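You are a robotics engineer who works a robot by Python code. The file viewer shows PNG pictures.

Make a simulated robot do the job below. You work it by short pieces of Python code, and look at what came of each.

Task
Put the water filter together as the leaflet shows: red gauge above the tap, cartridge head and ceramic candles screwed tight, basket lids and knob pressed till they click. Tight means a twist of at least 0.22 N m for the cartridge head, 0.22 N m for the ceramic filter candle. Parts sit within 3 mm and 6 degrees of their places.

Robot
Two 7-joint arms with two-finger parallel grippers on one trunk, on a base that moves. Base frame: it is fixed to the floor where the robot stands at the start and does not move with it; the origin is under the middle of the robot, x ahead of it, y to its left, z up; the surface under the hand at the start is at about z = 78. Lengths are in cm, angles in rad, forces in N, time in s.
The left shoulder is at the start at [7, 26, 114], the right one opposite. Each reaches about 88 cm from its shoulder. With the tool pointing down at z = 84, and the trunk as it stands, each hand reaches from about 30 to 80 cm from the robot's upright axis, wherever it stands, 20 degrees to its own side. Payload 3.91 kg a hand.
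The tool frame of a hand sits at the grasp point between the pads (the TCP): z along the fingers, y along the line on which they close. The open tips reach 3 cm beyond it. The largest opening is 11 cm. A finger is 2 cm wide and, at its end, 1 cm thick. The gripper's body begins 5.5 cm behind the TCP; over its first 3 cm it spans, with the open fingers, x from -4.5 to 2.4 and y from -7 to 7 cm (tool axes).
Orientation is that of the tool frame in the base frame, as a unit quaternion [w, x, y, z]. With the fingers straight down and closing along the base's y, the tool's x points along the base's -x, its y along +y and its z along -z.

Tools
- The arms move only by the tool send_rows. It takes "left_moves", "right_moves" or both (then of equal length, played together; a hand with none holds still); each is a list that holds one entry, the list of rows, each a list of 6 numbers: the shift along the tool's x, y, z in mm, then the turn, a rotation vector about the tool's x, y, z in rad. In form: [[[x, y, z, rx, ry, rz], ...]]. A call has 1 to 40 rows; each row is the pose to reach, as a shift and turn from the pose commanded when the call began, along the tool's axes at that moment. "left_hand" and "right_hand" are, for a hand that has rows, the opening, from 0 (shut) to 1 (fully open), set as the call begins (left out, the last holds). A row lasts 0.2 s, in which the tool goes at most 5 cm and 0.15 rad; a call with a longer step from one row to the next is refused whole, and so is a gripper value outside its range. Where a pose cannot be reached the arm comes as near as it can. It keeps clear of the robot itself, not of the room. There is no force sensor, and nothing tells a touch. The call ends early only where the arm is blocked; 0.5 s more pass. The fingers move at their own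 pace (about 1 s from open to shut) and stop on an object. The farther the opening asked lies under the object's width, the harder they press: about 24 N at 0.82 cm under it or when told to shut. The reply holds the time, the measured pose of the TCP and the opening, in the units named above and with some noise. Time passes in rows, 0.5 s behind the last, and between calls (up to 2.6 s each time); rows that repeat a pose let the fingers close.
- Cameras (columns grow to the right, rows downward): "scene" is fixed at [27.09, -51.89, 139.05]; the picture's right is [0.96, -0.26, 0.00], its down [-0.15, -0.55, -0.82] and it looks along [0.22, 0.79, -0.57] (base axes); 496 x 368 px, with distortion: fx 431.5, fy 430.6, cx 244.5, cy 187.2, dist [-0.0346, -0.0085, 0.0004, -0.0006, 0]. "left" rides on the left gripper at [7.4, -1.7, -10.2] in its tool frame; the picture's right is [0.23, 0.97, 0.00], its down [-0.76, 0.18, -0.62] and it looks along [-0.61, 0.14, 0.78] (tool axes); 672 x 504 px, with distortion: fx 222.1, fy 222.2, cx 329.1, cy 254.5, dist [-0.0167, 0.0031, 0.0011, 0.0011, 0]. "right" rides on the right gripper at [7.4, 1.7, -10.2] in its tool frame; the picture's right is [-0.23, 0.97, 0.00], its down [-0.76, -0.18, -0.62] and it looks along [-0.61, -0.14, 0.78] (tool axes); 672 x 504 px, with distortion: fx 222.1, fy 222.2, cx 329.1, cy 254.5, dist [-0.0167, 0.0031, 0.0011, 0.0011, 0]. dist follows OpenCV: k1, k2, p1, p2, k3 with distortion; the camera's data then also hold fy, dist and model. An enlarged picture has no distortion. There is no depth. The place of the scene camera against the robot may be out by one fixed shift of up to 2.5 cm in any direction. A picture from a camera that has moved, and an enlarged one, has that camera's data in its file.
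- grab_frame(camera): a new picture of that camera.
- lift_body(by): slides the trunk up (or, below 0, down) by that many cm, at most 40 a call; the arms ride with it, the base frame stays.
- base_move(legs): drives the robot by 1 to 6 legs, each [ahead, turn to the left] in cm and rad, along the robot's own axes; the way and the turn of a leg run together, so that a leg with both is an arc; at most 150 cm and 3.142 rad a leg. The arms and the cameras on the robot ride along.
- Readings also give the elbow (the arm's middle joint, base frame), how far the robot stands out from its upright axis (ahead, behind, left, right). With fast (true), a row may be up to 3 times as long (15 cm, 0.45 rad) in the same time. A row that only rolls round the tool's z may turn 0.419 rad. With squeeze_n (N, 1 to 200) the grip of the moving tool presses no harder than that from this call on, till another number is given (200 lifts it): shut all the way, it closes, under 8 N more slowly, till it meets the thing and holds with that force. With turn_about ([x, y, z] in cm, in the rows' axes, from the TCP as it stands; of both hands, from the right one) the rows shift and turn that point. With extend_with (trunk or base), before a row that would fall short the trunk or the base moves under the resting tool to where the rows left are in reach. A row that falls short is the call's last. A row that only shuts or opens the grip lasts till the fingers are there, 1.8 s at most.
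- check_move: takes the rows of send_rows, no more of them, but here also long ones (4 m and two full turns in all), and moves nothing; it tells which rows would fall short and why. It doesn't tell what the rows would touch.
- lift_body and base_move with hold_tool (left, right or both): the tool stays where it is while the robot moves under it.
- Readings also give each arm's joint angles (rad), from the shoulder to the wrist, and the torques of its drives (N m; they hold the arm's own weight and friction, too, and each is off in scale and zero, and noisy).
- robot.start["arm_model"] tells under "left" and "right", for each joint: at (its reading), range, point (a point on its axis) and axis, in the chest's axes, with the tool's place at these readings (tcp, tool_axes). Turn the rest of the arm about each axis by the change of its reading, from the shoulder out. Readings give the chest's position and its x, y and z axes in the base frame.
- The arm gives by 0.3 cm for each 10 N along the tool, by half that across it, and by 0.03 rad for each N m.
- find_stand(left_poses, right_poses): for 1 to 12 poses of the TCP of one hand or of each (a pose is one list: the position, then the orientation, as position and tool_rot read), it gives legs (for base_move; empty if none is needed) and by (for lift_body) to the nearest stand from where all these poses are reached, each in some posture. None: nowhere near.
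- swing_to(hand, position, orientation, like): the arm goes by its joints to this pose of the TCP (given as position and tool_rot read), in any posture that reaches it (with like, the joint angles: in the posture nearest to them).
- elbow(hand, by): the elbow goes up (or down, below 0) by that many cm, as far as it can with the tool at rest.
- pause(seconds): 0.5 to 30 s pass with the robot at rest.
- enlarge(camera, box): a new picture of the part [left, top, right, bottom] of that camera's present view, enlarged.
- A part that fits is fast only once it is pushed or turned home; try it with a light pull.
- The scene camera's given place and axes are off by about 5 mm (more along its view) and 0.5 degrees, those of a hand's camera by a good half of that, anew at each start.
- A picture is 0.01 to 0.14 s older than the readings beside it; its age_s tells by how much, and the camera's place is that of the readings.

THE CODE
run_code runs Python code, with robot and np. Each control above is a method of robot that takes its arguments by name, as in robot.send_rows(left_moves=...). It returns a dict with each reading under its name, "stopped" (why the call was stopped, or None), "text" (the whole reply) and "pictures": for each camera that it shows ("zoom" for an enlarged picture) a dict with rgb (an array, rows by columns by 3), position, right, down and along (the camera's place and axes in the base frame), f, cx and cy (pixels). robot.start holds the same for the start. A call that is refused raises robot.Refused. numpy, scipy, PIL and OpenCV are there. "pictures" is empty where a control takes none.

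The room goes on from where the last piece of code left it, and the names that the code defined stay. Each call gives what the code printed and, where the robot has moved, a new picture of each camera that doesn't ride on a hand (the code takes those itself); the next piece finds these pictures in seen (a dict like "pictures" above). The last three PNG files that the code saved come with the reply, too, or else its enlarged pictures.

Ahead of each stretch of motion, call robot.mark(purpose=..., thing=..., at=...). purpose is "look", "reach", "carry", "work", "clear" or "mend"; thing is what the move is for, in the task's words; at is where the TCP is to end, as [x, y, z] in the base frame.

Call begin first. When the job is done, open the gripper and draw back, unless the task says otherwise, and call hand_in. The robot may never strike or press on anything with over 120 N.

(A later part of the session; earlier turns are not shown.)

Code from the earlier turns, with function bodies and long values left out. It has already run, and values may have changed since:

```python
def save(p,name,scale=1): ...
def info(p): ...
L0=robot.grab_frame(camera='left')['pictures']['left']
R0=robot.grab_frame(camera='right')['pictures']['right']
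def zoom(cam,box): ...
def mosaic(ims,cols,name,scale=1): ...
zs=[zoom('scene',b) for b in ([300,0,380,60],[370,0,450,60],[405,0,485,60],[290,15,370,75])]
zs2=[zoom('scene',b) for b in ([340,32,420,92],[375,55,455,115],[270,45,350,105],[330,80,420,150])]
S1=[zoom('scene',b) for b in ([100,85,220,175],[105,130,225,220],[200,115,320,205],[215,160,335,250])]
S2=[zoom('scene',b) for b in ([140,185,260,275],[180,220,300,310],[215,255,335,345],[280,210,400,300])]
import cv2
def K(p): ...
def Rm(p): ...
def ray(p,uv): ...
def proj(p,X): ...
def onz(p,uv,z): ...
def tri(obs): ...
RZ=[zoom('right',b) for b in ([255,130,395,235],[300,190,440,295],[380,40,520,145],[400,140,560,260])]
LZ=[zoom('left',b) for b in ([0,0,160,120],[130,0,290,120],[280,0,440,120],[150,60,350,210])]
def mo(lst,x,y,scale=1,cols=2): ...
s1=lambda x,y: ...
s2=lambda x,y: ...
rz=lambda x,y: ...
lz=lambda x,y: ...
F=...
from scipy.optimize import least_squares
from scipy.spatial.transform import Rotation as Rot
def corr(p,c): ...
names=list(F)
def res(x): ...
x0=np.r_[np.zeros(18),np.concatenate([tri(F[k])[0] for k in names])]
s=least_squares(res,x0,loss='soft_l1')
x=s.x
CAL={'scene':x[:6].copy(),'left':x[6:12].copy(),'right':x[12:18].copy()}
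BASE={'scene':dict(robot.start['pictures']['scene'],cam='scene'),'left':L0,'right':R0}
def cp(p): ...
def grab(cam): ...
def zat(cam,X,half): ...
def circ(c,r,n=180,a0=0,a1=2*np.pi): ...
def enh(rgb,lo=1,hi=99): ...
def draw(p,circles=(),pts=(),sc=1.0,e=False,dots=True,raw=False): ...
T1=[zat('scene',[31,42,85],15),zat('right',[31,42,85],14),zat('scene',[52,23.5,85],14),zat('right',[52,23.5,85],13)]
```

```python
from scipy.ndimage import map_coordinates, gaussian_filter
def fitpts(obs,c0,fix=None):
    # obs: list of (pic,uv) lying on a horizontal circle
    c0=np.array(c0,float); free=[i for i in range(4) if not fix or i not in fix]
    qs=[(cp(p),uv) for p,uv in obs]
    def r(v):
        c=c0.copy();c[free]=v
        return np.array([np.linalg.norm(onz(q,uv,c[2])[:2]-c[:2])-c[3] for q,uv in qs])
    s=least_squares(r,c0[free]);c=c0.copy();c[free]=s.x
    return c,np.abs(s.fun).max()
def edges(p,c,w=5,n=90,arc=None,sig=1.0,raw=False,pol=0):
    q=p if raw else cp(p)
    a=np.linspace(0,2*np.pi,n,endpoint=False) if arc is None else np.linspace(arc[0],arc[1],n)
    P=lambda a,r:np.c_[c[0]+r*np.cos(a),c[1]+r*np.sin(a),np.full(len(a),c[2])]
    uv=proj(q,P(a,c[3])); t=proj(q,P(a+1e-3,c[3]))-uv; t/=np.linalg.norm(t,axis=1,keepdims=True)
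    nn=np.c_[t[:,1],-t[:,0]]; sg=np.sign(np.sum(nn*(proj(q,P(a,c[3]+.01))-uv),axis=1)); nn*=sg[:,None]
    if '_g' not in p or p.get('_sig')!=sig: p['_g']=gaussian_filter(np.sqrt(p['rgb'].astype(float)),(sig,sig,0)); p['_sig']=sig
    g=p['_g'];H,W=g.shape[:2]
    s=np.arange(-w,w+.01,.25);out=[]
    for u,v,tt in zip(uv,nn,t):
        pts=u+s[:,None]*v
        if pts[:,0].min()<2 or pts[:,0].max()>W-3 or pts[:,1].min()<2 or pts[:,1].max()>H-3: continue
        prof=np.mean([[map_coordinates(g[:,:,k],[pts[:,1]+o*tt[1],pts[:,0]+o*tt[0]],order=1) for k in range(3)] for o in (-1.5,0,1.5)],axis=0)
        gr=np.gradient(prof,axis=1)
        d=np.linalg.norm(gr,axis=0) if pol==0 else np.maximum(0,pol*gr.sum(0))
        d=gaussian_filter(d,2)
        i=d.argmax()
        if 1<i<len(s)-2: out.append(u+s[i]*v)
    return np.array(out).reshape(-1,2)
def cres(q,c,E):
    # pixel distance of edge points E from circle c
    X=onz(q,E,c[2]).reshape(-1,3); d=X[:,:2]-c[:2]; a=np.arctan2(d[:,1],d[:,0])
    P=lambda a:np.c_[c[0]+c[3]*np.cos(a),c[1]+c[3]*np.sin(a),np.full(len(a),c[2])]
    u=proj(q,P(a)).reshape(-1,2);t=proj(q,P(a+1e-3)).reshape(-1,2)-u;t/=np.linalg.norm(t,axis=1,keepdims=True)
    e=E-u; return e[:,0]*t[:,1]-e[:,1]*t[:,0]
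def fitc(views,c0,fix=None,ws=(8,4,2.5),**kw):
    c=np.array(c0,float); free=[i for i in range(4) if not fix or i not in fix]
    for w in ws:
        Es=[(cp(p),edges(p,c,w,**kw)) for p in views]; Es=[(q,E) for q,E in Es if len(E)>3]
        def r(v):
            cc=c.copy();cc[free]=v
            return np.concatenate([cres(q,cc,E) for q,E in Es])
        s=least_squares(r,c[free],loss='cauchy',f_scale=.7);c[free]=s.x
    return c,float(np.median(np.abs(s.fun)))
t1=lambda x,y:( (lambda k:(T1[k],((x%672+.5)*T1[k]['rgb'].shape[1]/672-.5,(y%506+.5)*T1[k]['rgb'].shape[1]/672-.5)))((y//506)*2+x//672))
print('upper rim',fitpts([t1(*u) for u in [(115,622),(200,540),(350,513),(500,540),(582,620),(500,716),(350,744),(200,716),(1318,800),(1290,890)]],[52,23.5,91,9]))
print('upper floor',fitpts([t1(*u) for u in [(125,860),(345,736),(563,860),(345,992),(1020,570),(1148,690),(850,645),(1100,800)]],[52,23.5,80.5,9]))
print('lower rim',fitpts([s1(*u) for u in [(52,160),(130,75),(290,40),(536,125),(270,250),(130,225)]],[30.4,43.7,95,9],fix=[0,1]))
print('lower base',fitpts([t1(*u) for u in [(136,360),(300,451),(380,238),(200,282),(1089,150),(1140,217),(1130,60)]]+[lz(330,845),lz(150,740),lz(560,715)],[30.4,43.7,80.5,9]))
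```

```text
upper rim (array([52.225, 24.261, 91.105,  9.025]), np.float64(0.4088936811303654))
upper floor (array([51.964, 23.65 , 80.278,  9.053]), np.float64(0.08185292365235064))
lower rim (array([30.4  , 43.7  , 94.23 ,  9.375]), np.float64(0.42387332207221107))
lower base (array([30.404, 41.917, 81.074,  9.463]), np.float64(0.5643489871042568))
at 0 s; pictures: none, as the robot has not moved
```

```python
def show(ims,name,cols=2,w=672):
    ims=[cv2.resize(i,None,fx=w/i.shape[1],fy=w/i.shape[1],interpolation=cv2.INTER_CUBIC) if i.shape[1]!=w else i for i in ims]
    mosaic(ims,cols,name)
def D(p,circles=(),pts=(),e=False,w=672,raw=False): return draw(p,circles,pts,sc=w/p['rgb'].shape[1],e=e,raw=raw)
P0={k:x[18+3*i:21+3*i].copy() for i,k in enumerate(names)}
V={}
for k in ['black','purple','blue','yellow','green','red','gasA','gasB','basA','basB','head']:
    V[k]=[zat(c,P0[k],4) for c in ('scene','right')]
for k in ['green','red','gasA','gasB','basA','basB']: V[k].append(zat('left',P0[k],4))
C={}
for k,r in dict(black=2.75,purple=2.75,blue=2.75,yellow=2.75,green=2.75,red=2.75,gasA=1.55,gasB=1.55).items():
    C[k],e=fitc(V[k],[*P0[k],r],ws=(10,4,2.5)); h,e2=fitc(V[k],[*P0[k],.55],ws=(6,3)); print(k,C[k],round(e,2),h,round(e2,2))
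show([D(p,[C[k]]) for k in ['purple','green','gasA'] for p in V[k][:2]],'a.png',3,496)
```

```text
black [37.041 -1.637 80.58   2.797] 0.24 [37.048 -1.634 80.58   0.566] 0.22
purple [35.26   5.474 80.602  2.802] 0.24 [35.265  5.48  80.594  0.563] 0.22
blue [35.486 12.925 80.628  2.804] 0.01 [35.49  12.93  80.623  0.563] 0.06
yellow [31.665 18.979 80.609  2.807] 0.24 [31.667 18.988 80.6    0.565] 0.2
green [54.326 10.802 80.633  2.798] 0.26 [54.328 10.801 80.635  0.565] 0.23
red [51.76  39.005 80.694  2.802] 0.51 [51.768 39.007 80.686  0.56 ] 0.5
gasA [39.991 18.923 79.726  1.604] 0.25 [39.991 18.923 79.735  0.556] 0.24
gasB [57.196 40.05  79.811  1.605] 0.46 [57.195 40.052 79.816  0.552] 0.5
at 0 s; pictures: a.png
```

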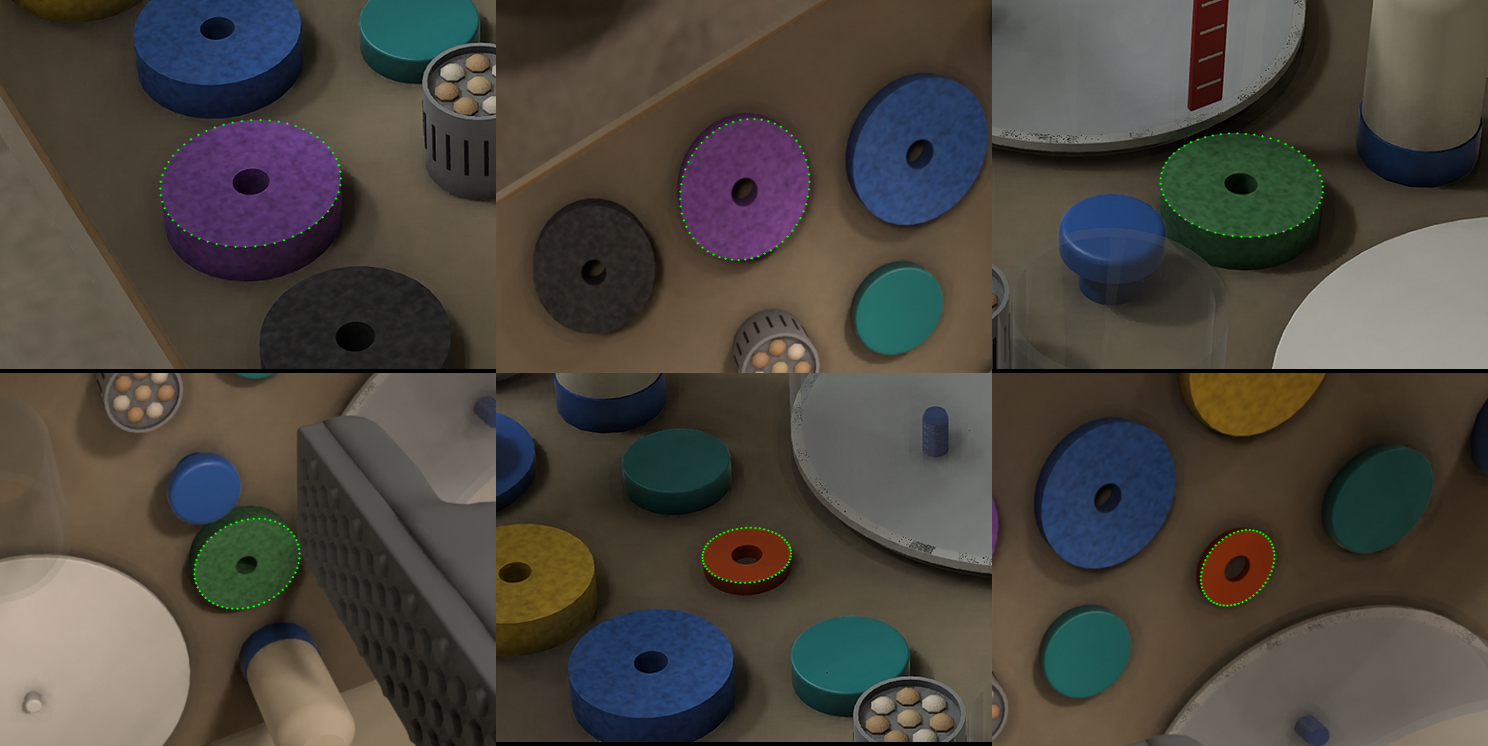

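```python
def front(k_c,cam='scene',span=1.1):
    d=cp(BASE[cam])['position'][:2]-np.array(k_c[:2]); a=np.arctan2(d[1],d[0]); return (a-span,a+span)
def back(k_c,cam='scene',span=1.1):
    a=front(k_c,cam,span); return (a[0]+np.pi,a[1]+np.pi)
for k in ['purple','yellow','green','black','gasA']:
    print(k,'bottom',fitc(V[k][:1],[*C[k][:2],79.1,C[k][3]],fix=[0,1,3],arc=front(C[k]),ws=(5,3)))
P0['tealA']=tri([(cp(p),u) for p,u in [s2(546,257),lz(556,162)]])[0]
P0['tealB']=tri([(cp(p),u) for p,u in [s2(367,61),lz(1072,127),rz(432,965)]])[0]
P0['knob']=tri([(cp(p),u) for p,u in [s1(1055,962),rz(1110,75),lz(488,378)]])[0]
P0['foot']=tri([(cp(p),u) for p,u in [s2(336,952),rz(198,333)]])[0]
for k in ['tealA','tealB','knob']: V[k]=[zat(c,P0[k],3.5) for c in ('scene','right','left')]
V['foot']=[zat(c,P0['foot'],4.5) for c in ('scene','right')]
V['rodtop']=[zat(c,P0['rodtop'],2) for c in ('scene','right')]
V['lid']=[zat(c,P0['lidpin'],11) for c in ('scene','right','left')]
V['lidpin']=[zat(c,P0['lidpin'],2) for c in ('scene','right','left')]
for k,r in dict(tealA=2.0,tealB=2.0,knob=1.6,foot=3.2,basA=1.75,basB=1.75).items():
    C[k],e=fitc(V[k],[*P0[k],r],ws=(8,4,2.5)); print(k,C[k],round(e,2))
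C['lid'],e=fitc(V['lid'],[*P0['lidpin'][:2],80.5,9.2],ws=(12,5,2.5)); print('lid',C['lid'],e)
show([D(V[k][0],[C[k]]) for k in ['tealA','knob','foot','basA','lid']]+[D(V['head'][0])],'a.png',3,496)
show([D(V['rodtop'][0]),D(V['rodtop'][1]),D(V['lidpin'][0]),D(V['lidpin'][2])],'b.png')
```

```text
purple bottom (array([35.26 ,  5.474, 79.121,  2.802]), 0.027600512199418892)
yellow bottom (array([31.665, 18.979, 79.123,  2.807]), 0.23787947385876584)
green bottom (array([54.326, 10.802, 79.136,  2.798]), 0.22967521962851362)
black bottom (array([37.041, -1.637, 79.094,  2.797]), 0.02520439938623059)
gasA bottom (array([39.991, 18.923, 79.154,  1.604]), 0.05350787452996481)
tealA [42.218 12.052 80.162  2.028] 0.25
tealB [38.467 24.673 80.186  2.037] 0.45
knob [49.005  8.683 81.603  1.732] 0.53
foot [ 43.226 -11.926  80.282   3.299] 0.26
basA [42.76   5.976 82.499  1.722] 0.43
basB [46.563 37.924 82.59   1.731] 0.54
lid [60.657 -2.002 80.284  9.393] 0.2919074924859224
at 0 s; pictures: a.png, b.png
```

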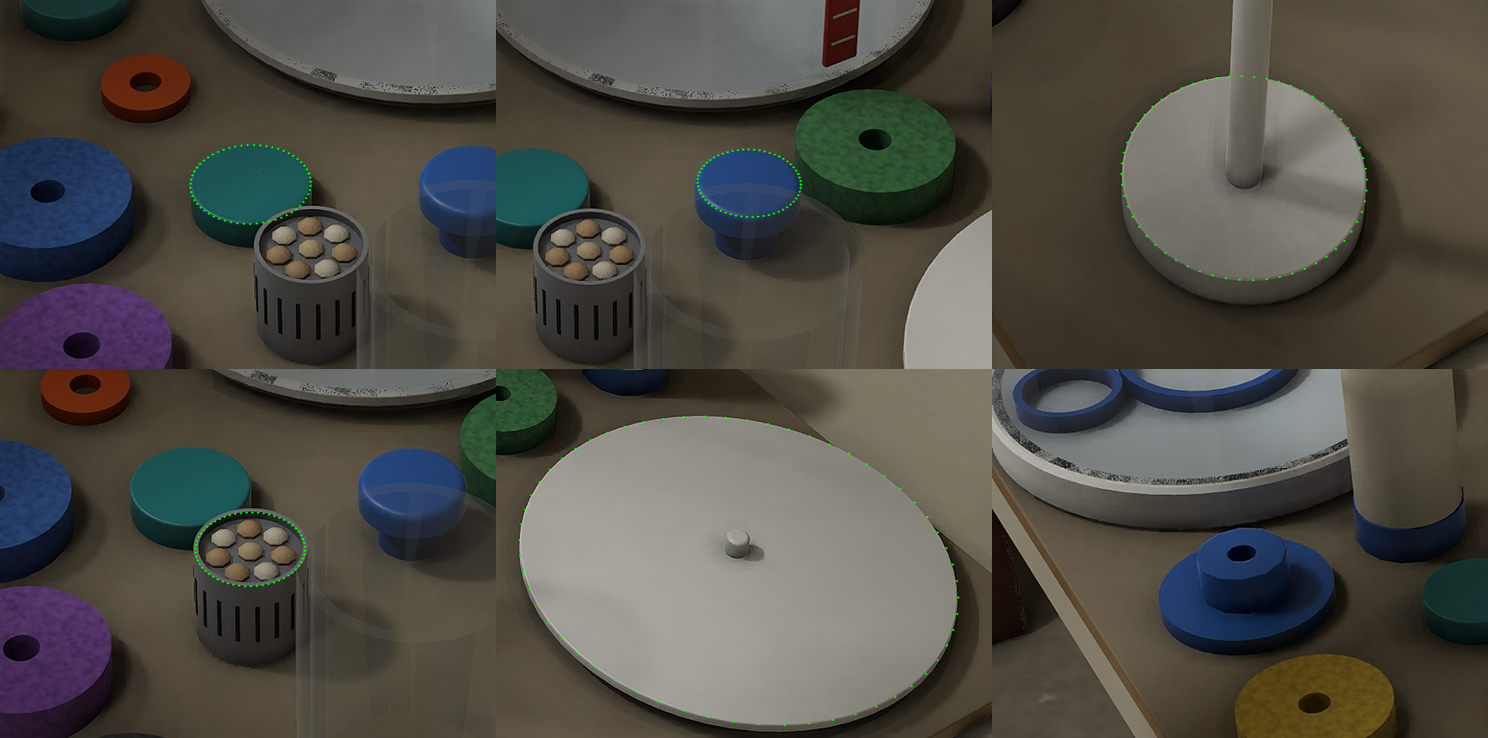

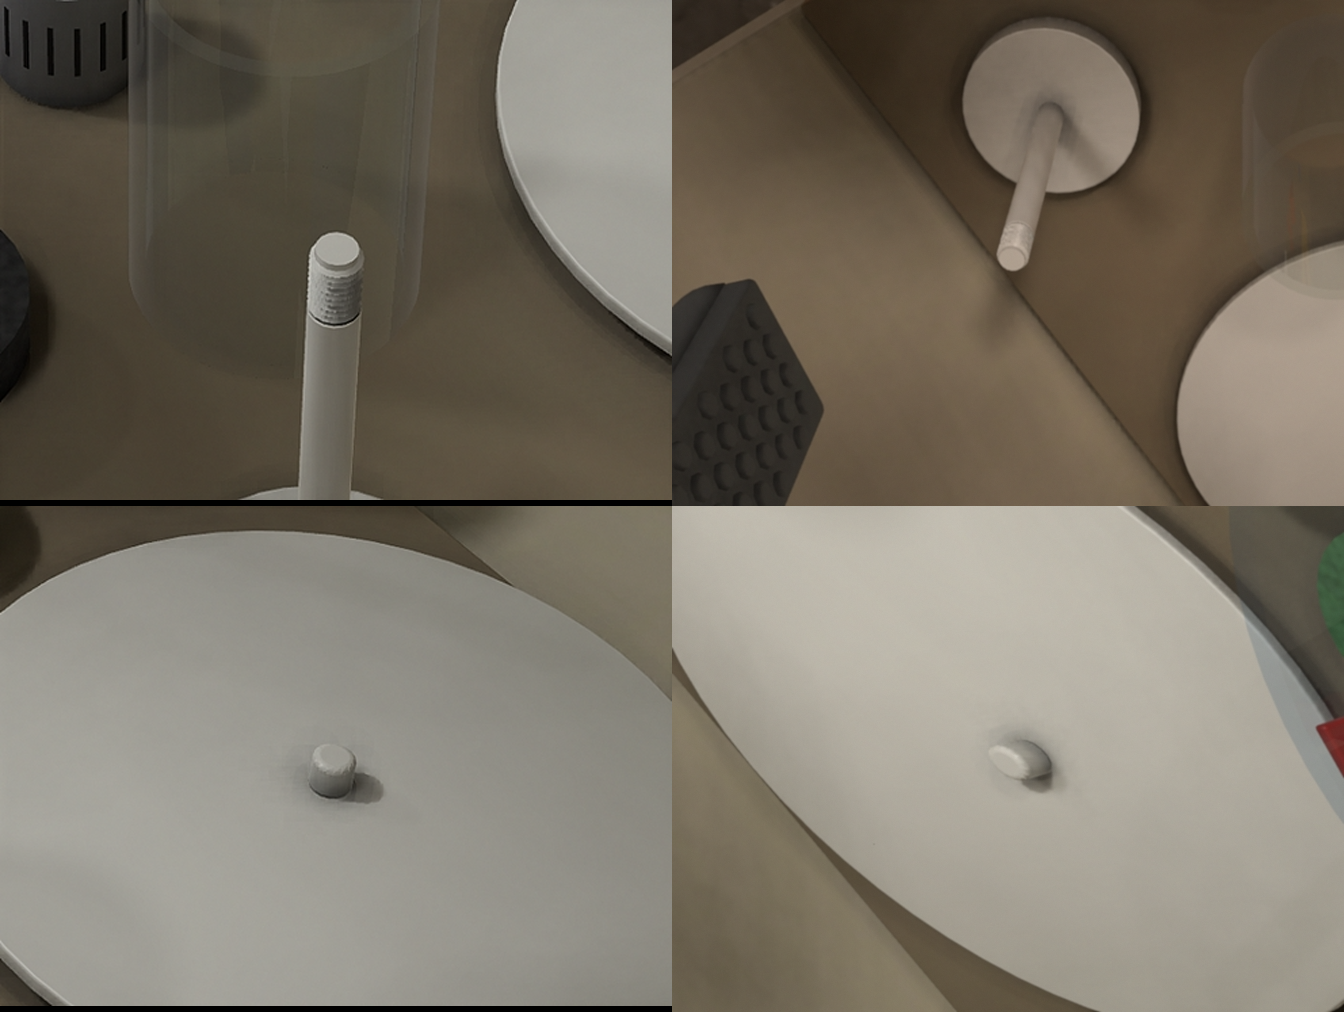

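```python
def width(p,uvl,uvr,X):
    q=cp(p); out=[]
    for uv in (uvl,uvr):
        r=ray(q,uv); n=np.array([-r[1],r[0],0]); n/=np.linalg.norm(n); out.append(n@(np.array([X[0],X[1],0])-q['position']))
    return np.array(out)
def px(p,x,y,w=672): s=p['rgb'].shape[1]/w; return ((x+.5)*s-.5,(y+.5)*s-.5)
p=V['rodtop'][0]; print('rod r',width(p,px(p,302,400),px(p,357,400),C['foot']))
C['rodtop'],e=fitc(V['rodtop'],[*P0['rodtop'],.41],ws=(4,2));print('rodtop',C['rodtop'],e)
C['headtop'],e=fitc(V['head'],[*P0['head'],1.7],ws=(8,4,2));print('headtop',C['headtop'],e)
C['headhole'],e=fitc(V['head'],[*P0['head'],.55],ws=(5,3));print('headhole',C['headhole'],e)
C['headfl'],e=fitc(V['head'],[*P0['head'][:2],79.7,3.4],ws=(10,4,2));print('headfl',C['headfl'],e)
V['rings']=[zat('scene',[30.4,43.7,81],8),zat('right',[30.4,43.7,81],6),zat('left',[34,44.5,81],5)]
for k,c in dict(ringC=[30.39,43.7,81.0,3.9],ringN=[24.465,42.04,81,2.3],ringF=[36.39,45.41,81,2.3]).items():
    C[k],e=fitc(V['rings'],c,ws=(8,4,2));print(k,C[k],e)
sl=onz(cp(S2[1]),s2(1275,125)[1],88.5);print(sl, onz(cp(S2[1]),s2(1265,345)[1],79.1))
V['sleeve']=[zat('scene',[46,-1.5,84],8),zat('right',[46,-1.5,84],7)]
show([D(V['head'][0],[C['headtop'],C['headfl']]),D(V['head'][1],[C['headtop'],C['headfl']])]+[D(p,e=True) for p in V['sleeve']],'a.png')
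show([D(p,[C[k] for k in ('ringC','ringN','ringF')]) for p in V['rings']],'b.png')
```

```text
rod r [-0.493  0.534]
rodtop [ 43.203 -11.986  90.863   0.401] 0.16626165645430882
headtop [30.125 27.618 81.446  1.666] 0.39415046387424374
headhole [30.122 27.621 81.436  0.525] 0.22123675188890313
headfl [30.124 27.609 79.843  3.311] 0.21298166534522958
ringC [30.396 43.623 81.098  3.859] 0.29206897498977924
ringN [24.435 41.625 81.269  2.227] 0.1577107038372455
ringF [36.468 45.419 81.04   2.329] 0.4267597862576573
[45.463 -2.338 88.5  ] [45.64  -1.687 79.1  ]
at 0 s; pictures: a.png, b.png
```

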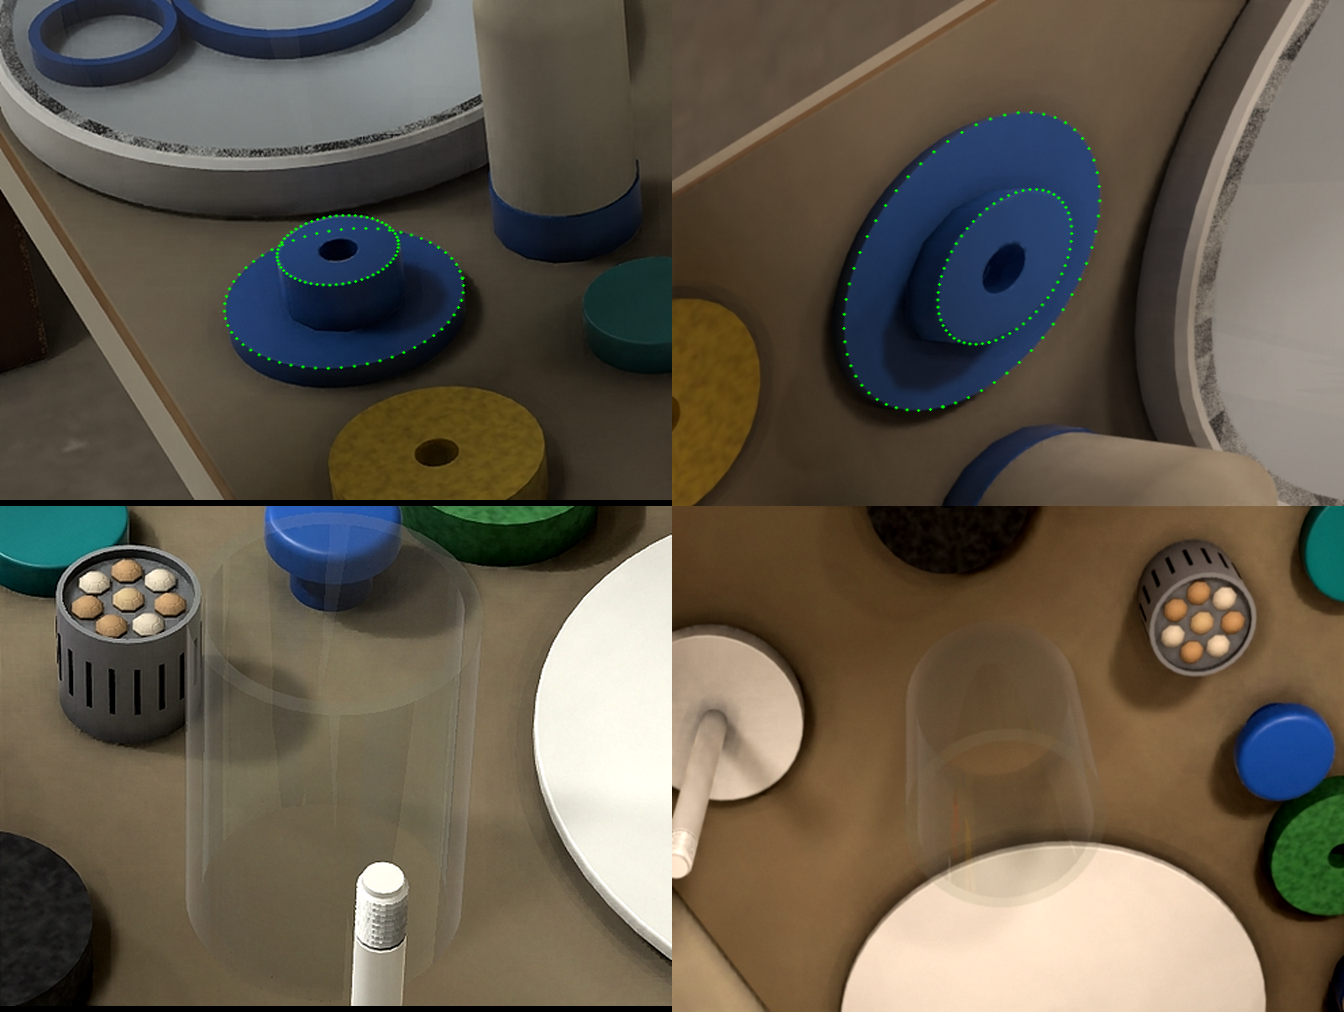

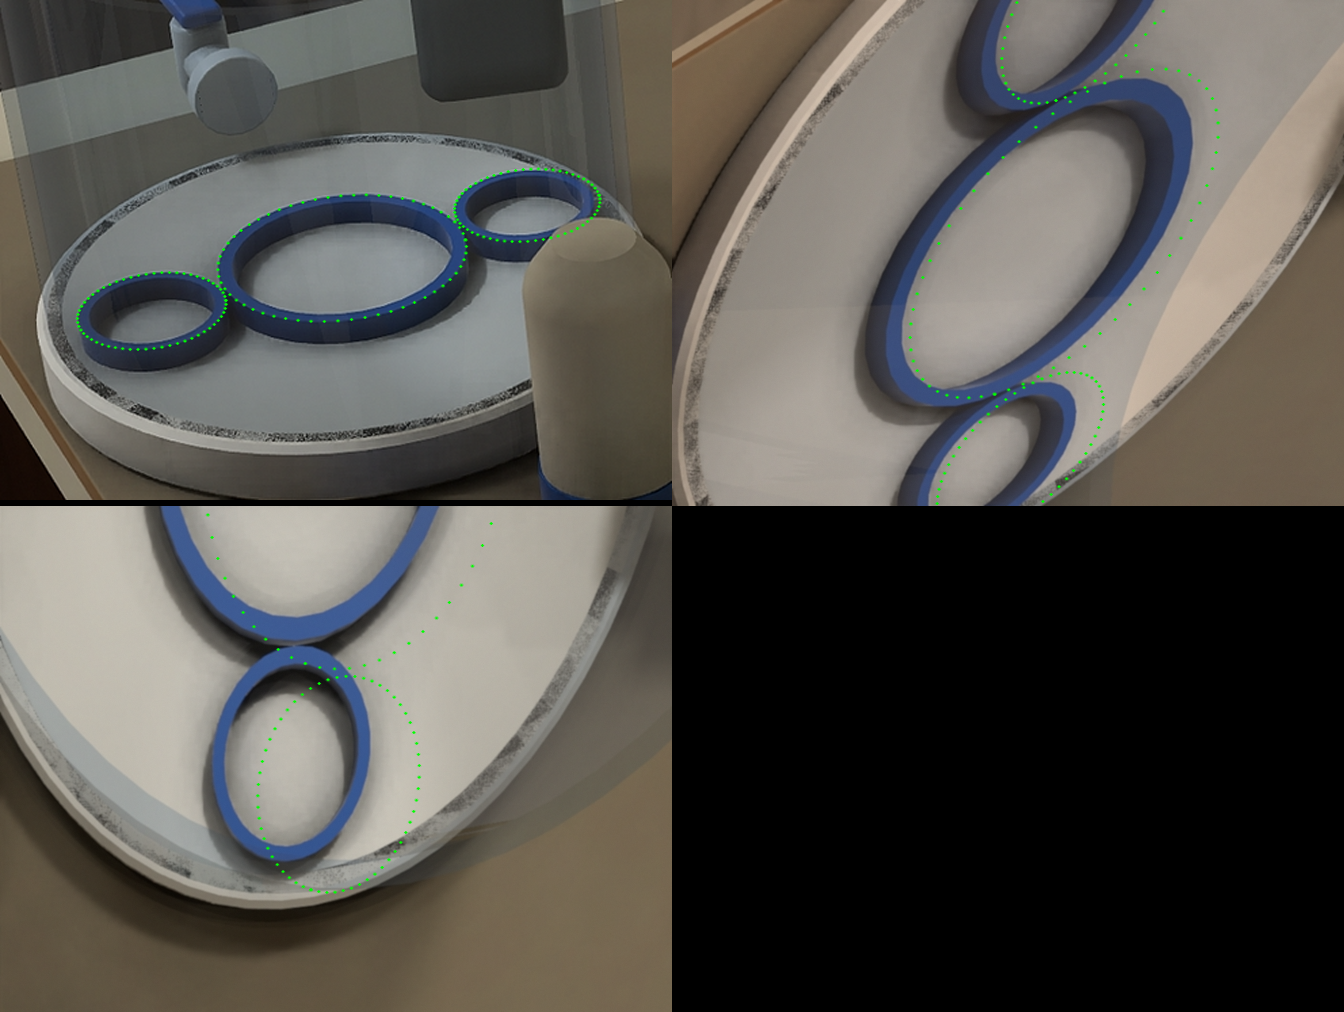

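```python
def along(c,z,cam='scene'):
    o=cp(BASE[cam])['position']; X=np.array(c[:3]); t=(z-o[2])/(X[2]-o[2]); return np.r_[o+(X-o)*t,c[3]*t]
for k in ('ringC','ringN','ringF'):
    C[k],e=fitc(V['rings'],along(C[k],81.9),ws=(8,4,2));print(k,C[k],e)
for k,r in dict(ringC=3.38,ringN=1.9,ringF=1.9).items():
    c,e=fitc(V['rings'],[*C[k][:3],r],ws=(4,2));print(k,'inner',c,e); C[k+'i']=c
c0=C['ringC']
print('ring bottom',fitc(V['rings'][:1],[*c0[:2],81.1,c0[3]],fix=[0,1,3],arc=front(c0),ws=(5,3)))
V['low']=[zat('scene',[30.4,42.2,88],14),zat('scene',[30.4,42.2,94],11),zat('right',[33,42.2,86],10),zat('left',[35,42.2,90],10)]
print('lower rim',fitpts([s1(*u) for u in [(52,160),(130,75),(290,40),(536,125),(270,250),(130,225)]],[*c0[:2],95,9],fix=[0,1]))
print('lower base',fitpts([t1(*u) for u in [(136,360),(300,451),(380,238),(200,282),(1089,150),(1140,217),(1130,60)]]+[lz(330,845),lz(150,740),lz(560,715)],[*c0[:2],80.5,9],fix=[0,1]))
show([D(p,[C[k] for k in ('ringC','ringN','ringF','ringCi','ringNi','ringFi')]) for p in V['rings']],'b.png')
show([D(p,e=True) for p in V['low']],'a.png')
```

```text
ringC [30.344 42.143 81.959  3.809] 0.2512189571075317
ringN [24.459 40.522 81.922  2.194] 0.28823998772154613
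ringF [36.25  43.78  81.975  2.207] 0.2837354460877129
ringC inner [30.344 42.148 81.955  3.377] 0.24065497938790276
ringN inner [24.462 40.508 81.933  1.855] 0.2396490665399008
ringF inner [36.254 43.782 81.975  1.869] 0.2524170401859968
ring bottom (array([30.344, 42.143, 81.163,  3.809]), 0.034471253424778886)
lower rim (array([30.344, 42.143, 94.927,  9.22 ]), np.float64(0.41886304225113413))
lower base (array([30.344, 42.143, 80.918,  9.501]), np.float64(0.6567432056269951))
at 0 s; pictures: b.png, a.png
```

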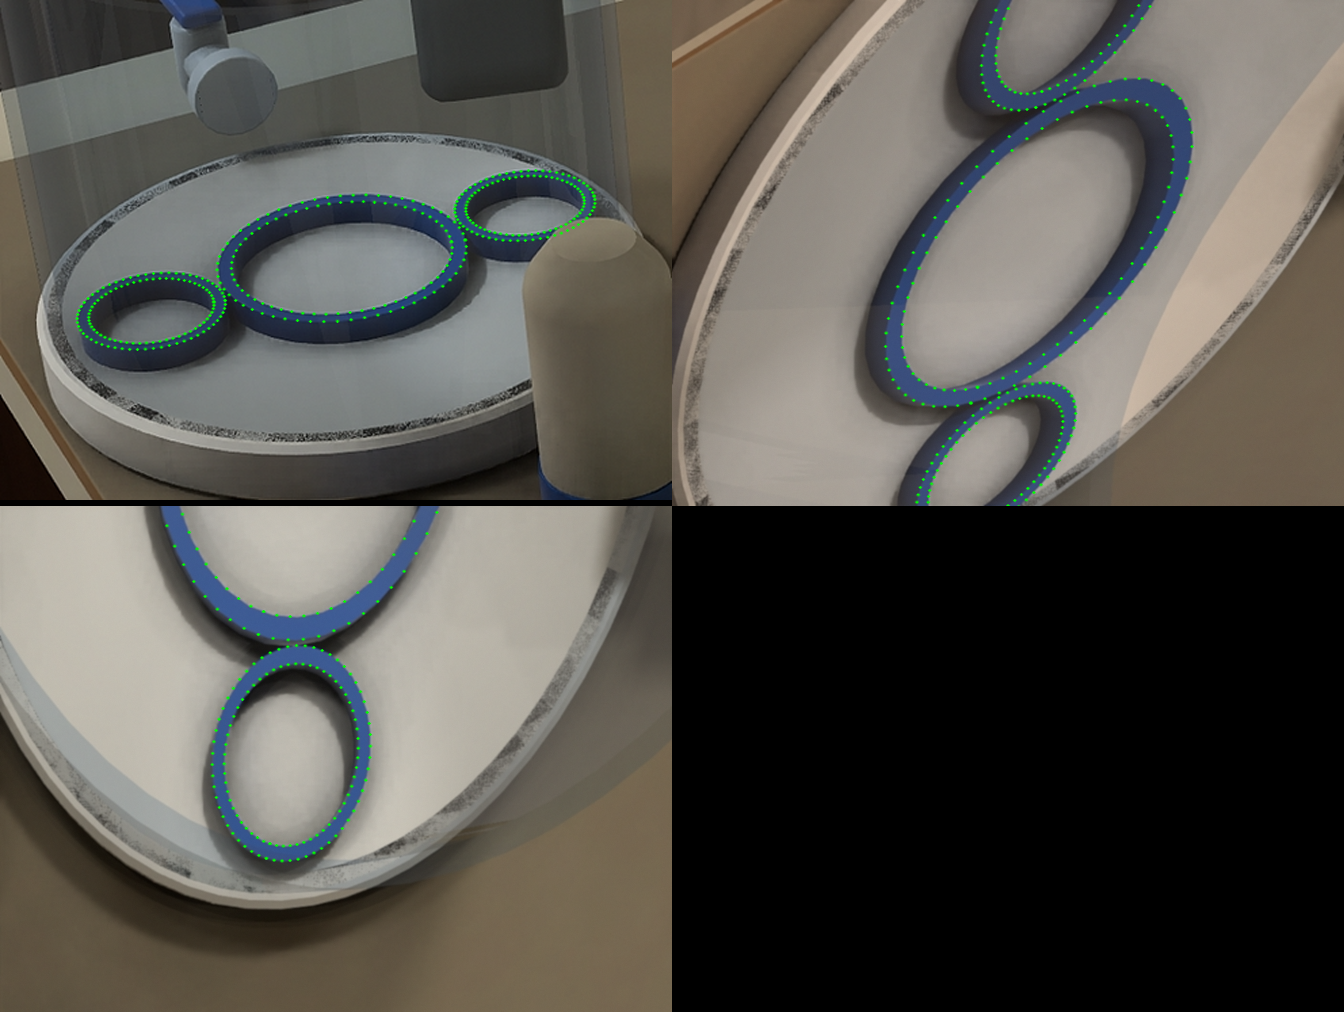

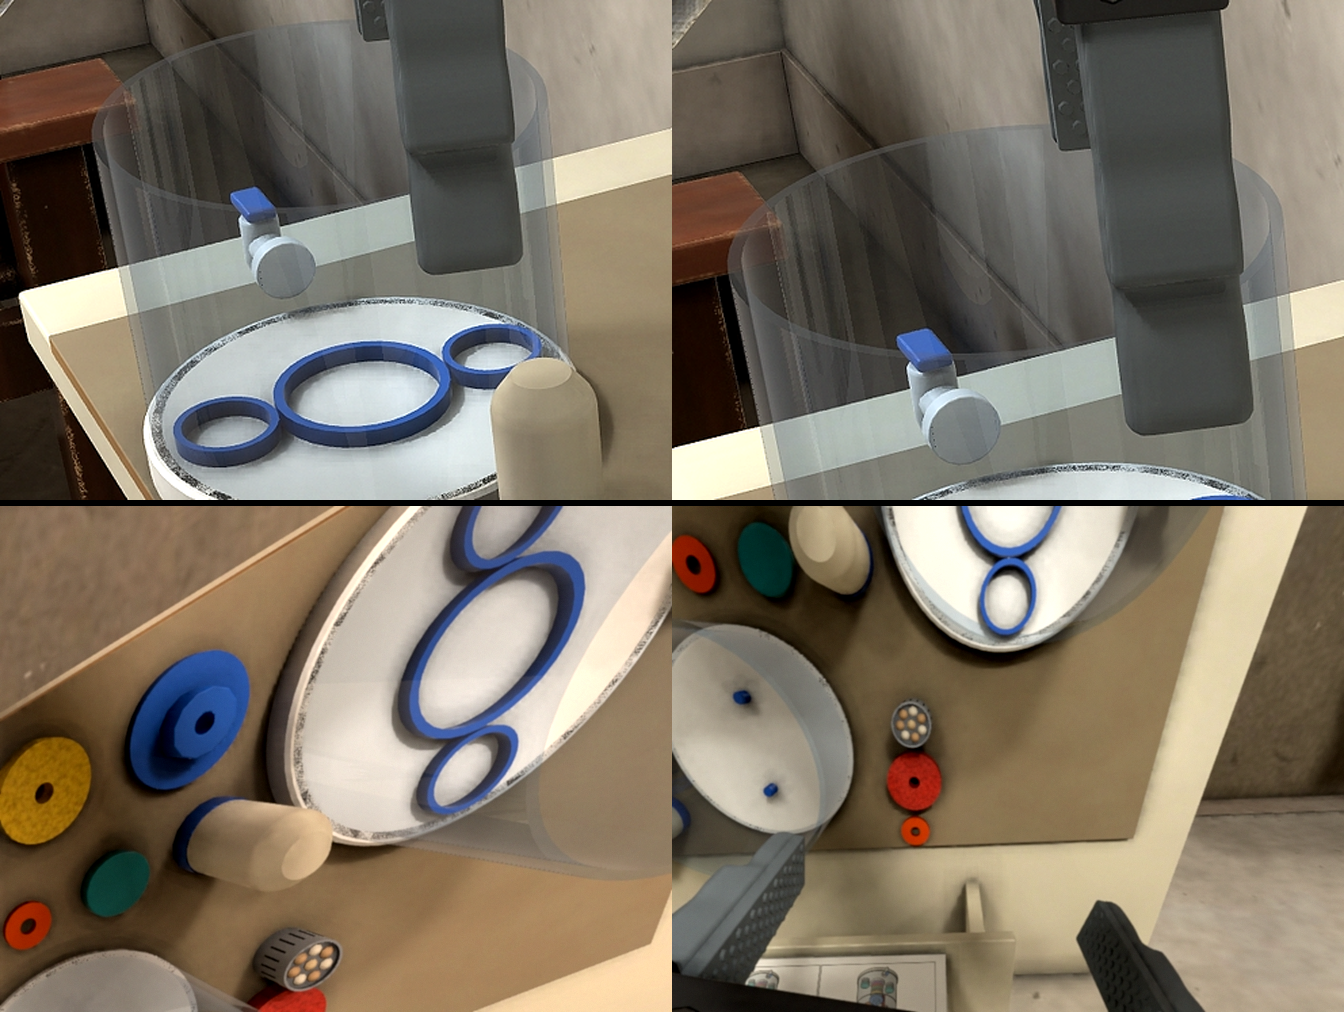

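```python
G=[zoom('scene',b) for b in ([110,0,260,112],[110,40,240,137])]+[zoom('left',[130,170,290,290]),zoom('left',[380,200,540,320])]
for p,c in zip(G,['scene','scene','left','left']): p['cam']=c
def gam(rgb,g=.6): return (255*(rgb/255.)**g).astype(np.uint8)
show([gam(p['rgb']) for p in G],'a.png')
c0=C['ringC']
for r,pol in ((9.0,-1),(8.6,1)):
    c,e=fitc(V['low'][:2],[*c0[:2],95,r],fix=[0,1],ws=(6,3,2),pol=pol);print('lower rim',c,e)
    C['lrim%d'%(pol>0)]=c
V['up']=[zat('scene',[52,23.6,91],10),zat('right',[52,23.6,89],11),zat('left',[52,23.6,88],11),zat('scene',[52,23.6,80.3],10)]
C['ufloor'],e=fitc(V['up'][1:],[51.96,23.6,80.28,9.0],ws=(6,3,2));print('ufloor',C['ufloor'],e)
for r,pol in ((9.0,-1),(8.6,1)):
    c,e=fitc(V['up'][:1],[*C['ufloor'][:2],91.4,r],fix=[0,1],ws=(8,3,2));print('upper rim',c,e)
    C['urim%d'%(pol>0)]=c
show([D(V['low'][1],[C['lrim0'],C['lrim1']],e=True)]+[D(p,[C['urim0'],C['urim1'],C['ufloor']],e=True) for p in V['up'][:3]],'b.png')
```

```text
lower rim [30.344 42.143 94.946  9.076] 0.3778495475069455
lower rim [30.344 42.143 94.949  8.656] 0.25783462412328784
ufloor [51.904 23.544 80.345  9.063] 0.26814542926769863
upper rim [51.904 23.544 91.425  9.065] 0.3838190387477206
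upper rim [51.904 23.544 91.425  8.624] 0.3769103289446738
at 0 s; pictures: a.png, b.png
```

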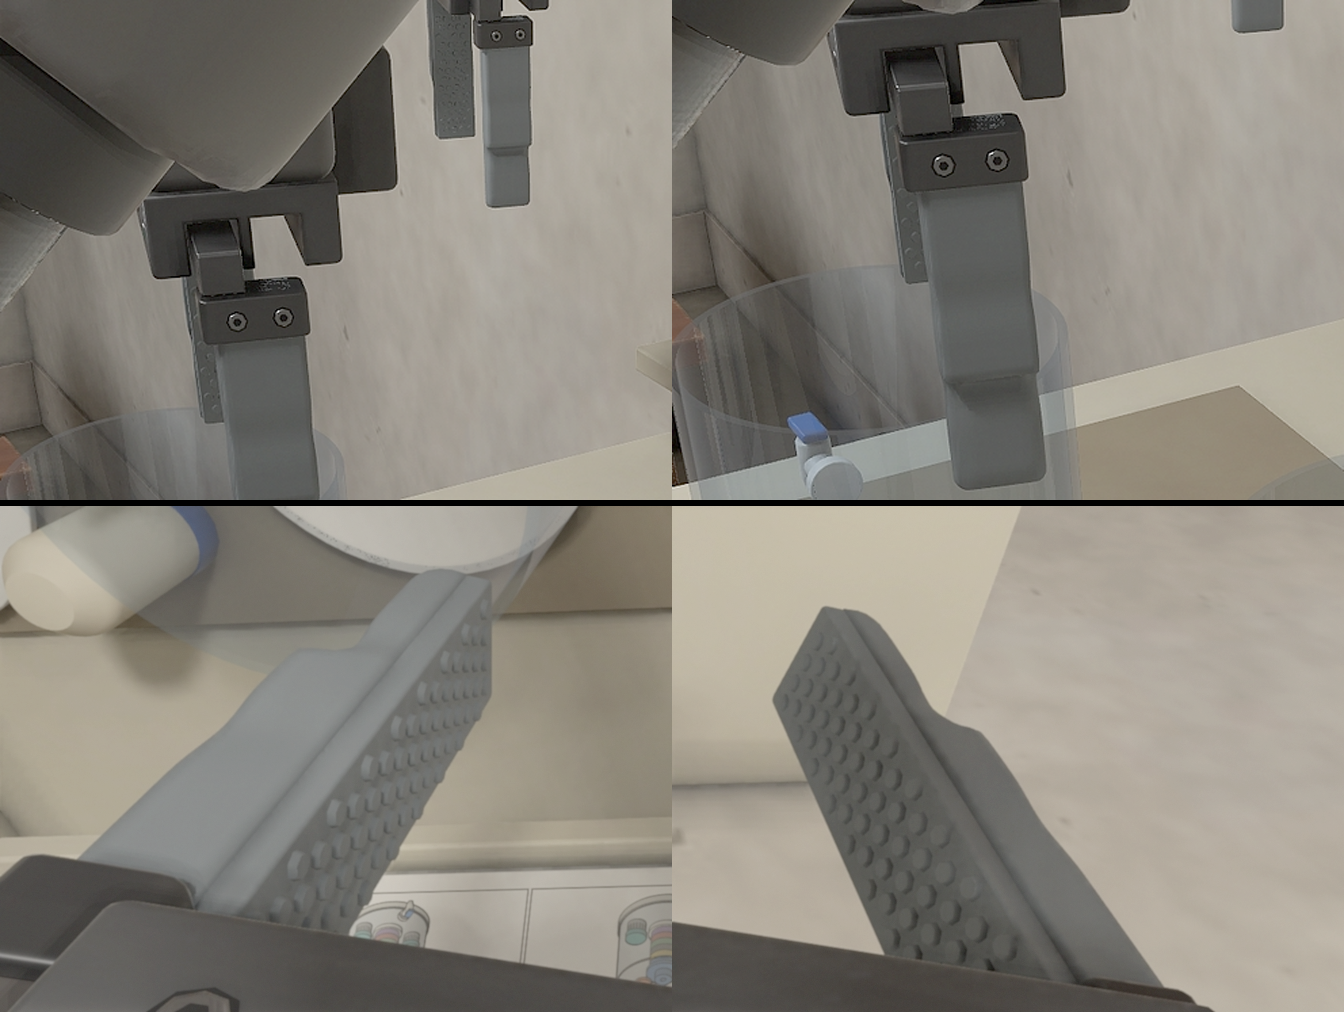

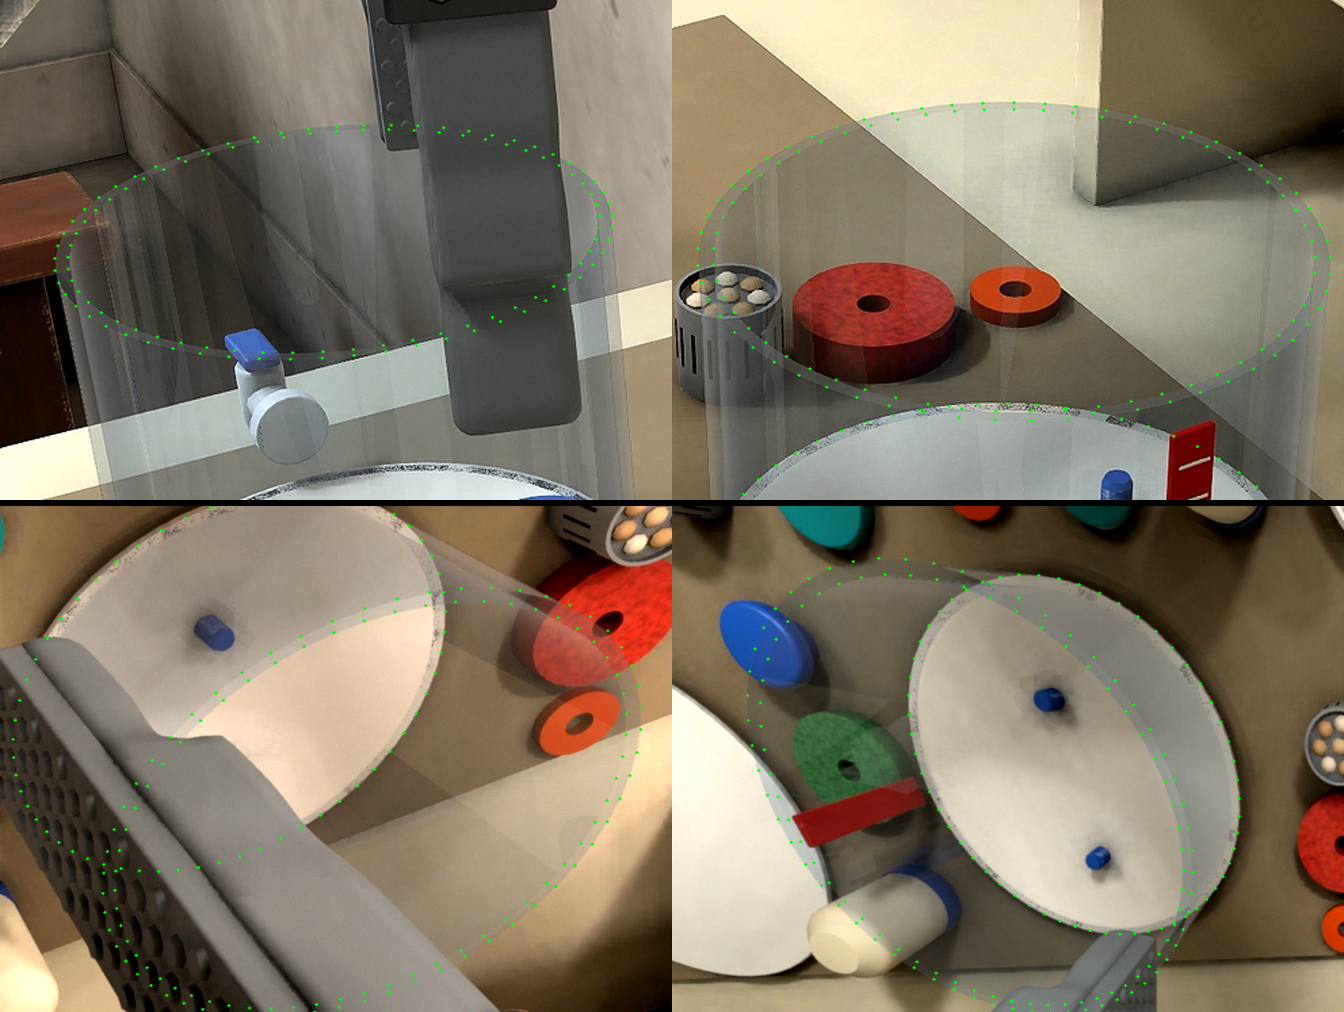

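```python
def Rq(q): return Rot.from_quat([q[1],q[2],q[3],q[0]]).as_matrix()
def qR(R): q=Rot.from_matrix(R).as_quat(); return [float(q[3]),float(q[0]),float(q[1]),float(q[2])]
st=robot.start
TL=(np.array(st['left_position']),Rq(st['left_tool_rot'])); TR=(np.array(st['right_position']),Rq(st['right_tool_rot']))
def toolx(p,uv,T,ax,val):
    q=cp(p); o=T[1].T@(q['position']-T[0]); r=T[1].T@ray(q,uv); return o+r*(val-o[ax])/r[ax]
print('cam in tool L',TL[1].T@(L0['position']-TL[0]), Rm(L0)@TL[1]); print('cam in tool R',TR[1].T@(R0['position']-TR[0]),Rm(R0)@TR[1])
for u in [(237,397),(158,490),(760,477),(828,568),(165,507),(815,577)]: print('L rail',u,toolx(L0,(u[0]/1.5,u[1]/1.5),TL,0,2.4))
for u in [(250,478),(192,566),(748,405),(824,492)]: print('R rail',u,toolx(R0,(u[0]/1.5,u[1]/1.5),TR,0,2.4))
for u in [(490,578-506),(490,692-506),(450,570-506),(302,650-506),(225,725-506),(80,860-506)]: print('L f-',u,toolx(G[2],u,TL,0,1.0),toolx(G[2],u,TL,2,3.0))
for u in [(823-672,607-506),(773-672,698-506),(862-672,612-506),(980-672,731-506)]: print('L f+',u,toolx(G[3],u,TL,0,1.0),toolx(G[3],u,TL,2,3.0))
# right hand from scene
for u in [(153,277),(342,262),(140,200),(338,182),(398,190),(389,48),(335,195)]:
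    print('scene rail',u,[toolx(G[0],px(G[0],*u),TR,1,y) for y in (-4.6,)], toolx(G[0],px(G[0],*u),TR,0,-4.5))
for u in [(955,487),(1045,480),(903,190),(1028,178),(900,135)]:
    print('scene finger',u,toolx(G[1],px(G[1],u[0]-672,u[1]),TR,1,-6.5))
```

```text
cam in tool L [  7.43   -1.671 -10.327] [[ 0.229  0.973 -0.004]
 [-0.762  0.177 -0.623]
 [-0.606  0.146  0.782]]
cam in tool R [  7.539   1.75  -10.365] [[-0.228  0.974  0.001]
 [-0.763 -0.178 -0.622]
 [-0.605 -0.143  0.783]]
L rail (237, 397) [ 2.4   -5.359 -5.727]
L rail (158, 490) [ 2.4   -5.308 -7.652]
L rail (760, 477) [ 2.4    5.838 -5.635]
L rail (828, 568) [ 2.4    5.869 -7.643]
L rail (165, 507) [ 2.4   -5.067 -7.874]
L rail (815, 577) [ 2.4    5.394 -7.837]
R rail (250, 478) [ 2.4   -5.451 -5.63 ]
R rail (192, 566) [ 2.4   -5.439 -7.658]
R rail (748, 405) [ 2.4    5.584 -5.792]
R rail (824, 492) [ 2.4    5.576 -7.678]
L f- (490, 72) [ 1.    -5.544  3.288] [ 1.134 -5.463  3.   ]
L f- (490, 186) [ 1.    -4.631  0.059] [-0.805 -5.457  3.   ]
L f- (450, 64) [ 1.    -6.124  3.263] [ 1.123 -6.038  3.   ]
L f- (302, 144) [ 1.    -6.908  0.158] [-0.727 -8.32   3.   ]
L f- (225, 219) [ 1.    -6.912 -1.664] [-2.435 -9.723  3.   ]
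L f- (80, 354) [ 1.    -6.96  -4.009] [ -6.096 -12.821   3.   ]
L f+ (151, 101) [1.    6.081 3.2  ] [1.094 5.965 3.   ]
L f+ (101, 192) [1.    4.25  0.033] [-0.825  5.973  3.   ]
L f+ (190, 106) [1.    6.854 3.334] [1.156 6.643 3.   ]
L f+ (308, 225) [1.    7.588 0.262] [-0.647 10.011  3.   ]
scene rail (153, 277) [array([ 2.505, -4.6  , -5.32 ])] [ -4.5   237.941  76.201]
scene rail (342, 262) [array([-2.16 , -4.6  , -5.269])] [-4.5   13.633  0.879]
scene rail (140, 200) [array([ 2.555, -4.6  , -7.199])] [ -4.5   248.933  67.862]
scene rail (338, 182) [array([-2.223, -4.6  , -7.245])] [-4.5   12.964 -2.062]
scene rail (398, 190) [array([-3.691, -4.6  , -6.933])] [-4.5    0.427 -5.416]
scene rail (389, 48) [array([ -3.69 ,  -4.6  , -10.265])] [-4.5    0.433 -9.104]
scene rail (335, 195) [array([-2.123, -4.6  , -6.937])] [-4.5   14.037 -1.316]
scene finger (955, 487) [ 1.31  -6.5    2.769]
scene finger (1045, 480) [-0.732 -6.5    2.882]
scene finger (903, 190) [ 1.618 -6.5   -4.256]
scene finger (1028, 178) [-0.991 -6.5   -4.251]
scene finger (900, 135) [ 1.536 -6.5   -5.418]
at 0 s; pictures: none, as the robot has not moved
```

```python
r0=cp(R0); l0=cp(L0); sc=cp(BASE['scene'])
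for u in [(232,203),(143,270),(0,366),(60,0)]: print('cab floor',onz(r0,(u[0]/1.5,u[1]/1.5),0))
for u in [(0,275),(48,145),(140,140)]: print('cab ray',[onz(r0,(u[0]/1.5,u[1]/1.5),z) for z in (40,60,80,100)])
print('shelf corner',tri([(sc,(256,78)),(l0,(552/1.5,367/1.5))]), 'leaflet corner',tri([(sc,(270,82)),(l0,(494/1.5,381/1.5))]), tri([(sc,(396,159)),(l0,(93/1.5,394/1.5))]))
print('shelf near corner', [onz(sc,(466,187),z) for z in (88,90,92)])
print('table corner', onz(r0,(193/1.5,360/1.5),79), onz(r0,(383/1.5,272/1.5),79))
sv=lambda k,x,y:(V['sleeve'][k],px(V['sleeve'][k],x,y))
c,e=fitpts([sv(0,197,615),sv(0,483,612),sv(0,340,715-506),sv(0,340,513-506)][2:]+[sv(0,197,615-506),sv(0,483,612-506),sv(1,1010-672,729-506),sv(1,1010-672,907-506),sv(1,917-672,820-506),sv(1,1104-672,820-506)],[45.6,-1.7,88.1,3.2]); print(c,e)
C['sleeve'],e=fitc(V['sleeve'],c,ws=(4,2));print('sleeve top',C['sleeve'],e)
C['sleevei'],e=fitc(V['sleeve'],[*C['sleeve'][:3],C['sleeve'][3]-.33],ws=(3,2));print('sleeve in',C['sleevei'],e)
V['candA']=[zat(c,P0['candA']-[0,0,4],7) for c in ('scene','right','left')]
V['candB']=[zat(c,P0['candB']-[0,0,4],7) for c in ('scene','right','left')]
for k in ('candA','candB'):
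    C[k],e=fitc(V[k],[*P0[k],1.15],ws=(6,3,2));print(k,C[k],e)
ci=lambda k,z,r:[*C[k][:2],z,r]
show([D(p,[C['sleeve'],C['sleevei'],ci('sleeve',79.12,C['sleeve'][3])],e=True) for p in V['sleeve']]+[D(p,[C['candB'],ci('candB',86.6,2.1),ci('candB',80.4,2.2),ci('candB',79.12,2.2)]) for p in V['candB'][:2]],'a.png')
```

```text
cab floor [ 25.141 -92.461   0.   ]
cab floor [  36.923 -142.812    0.   ]
cab floor [  58.454 -250.23     0.   ]
cab floor [ -25.805 -102.915    0.   ]
cab ray [array([  24.763, -136.959,   40.   ]), array([  24.618, -105.459,   60.   ]), array([ 24.474, -73.96 ,  80.   ]), array([ 24.329, -42.46 , 100.   ])]
cab ray [array([  5.59 , -94.396,  40.   ]), array([  9.853, -72.681,  60.   ]), array([ 14.116, -50.966,  80.   ]), array([ 18.38 , -29.251, 100.   ])]
cab ray [array([  9.608, -74.188,  40.   ]), array([ 12.948, -57.118,  60.   ]), array([ 16.287, -40.049,  80.   ]), array([ 19.627, -22.98 , 100.   ])]
shelf corner (array([58.783, 50.182, 95.731]), [0.37, 0.37]) leaflet corner (array([60.987, 44.714, 96.604]), [0.18, 0.18]) (array([72.029,  3.851, 96.64 ]), [0.07, 0.07])
shelf near corner [array([89.19,  2.58, 88.  ]), array([86.721,  0.33 , 90.   ]), array([84.252, -1.921, 92.   ])]
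table corner [ 44.279 -59.114  79.   ] [ 37.632 -19.585  79.   ]
[45.751 -1.563 87.941  3.224] 0.1379951012616516
sleeve top [45.589 -1.733 88.155  3.302] 0.2381947399589851
sleeve in [45.586 -1.74  88.156  2.906] 0.35933313719505405
candA [36.897 30.652 88.152  1.202] 0.22313642656302296
candB [61.82  12.63  88.139  1.201] 0.20748643259383245
at 0 s; pictures: a.png
```

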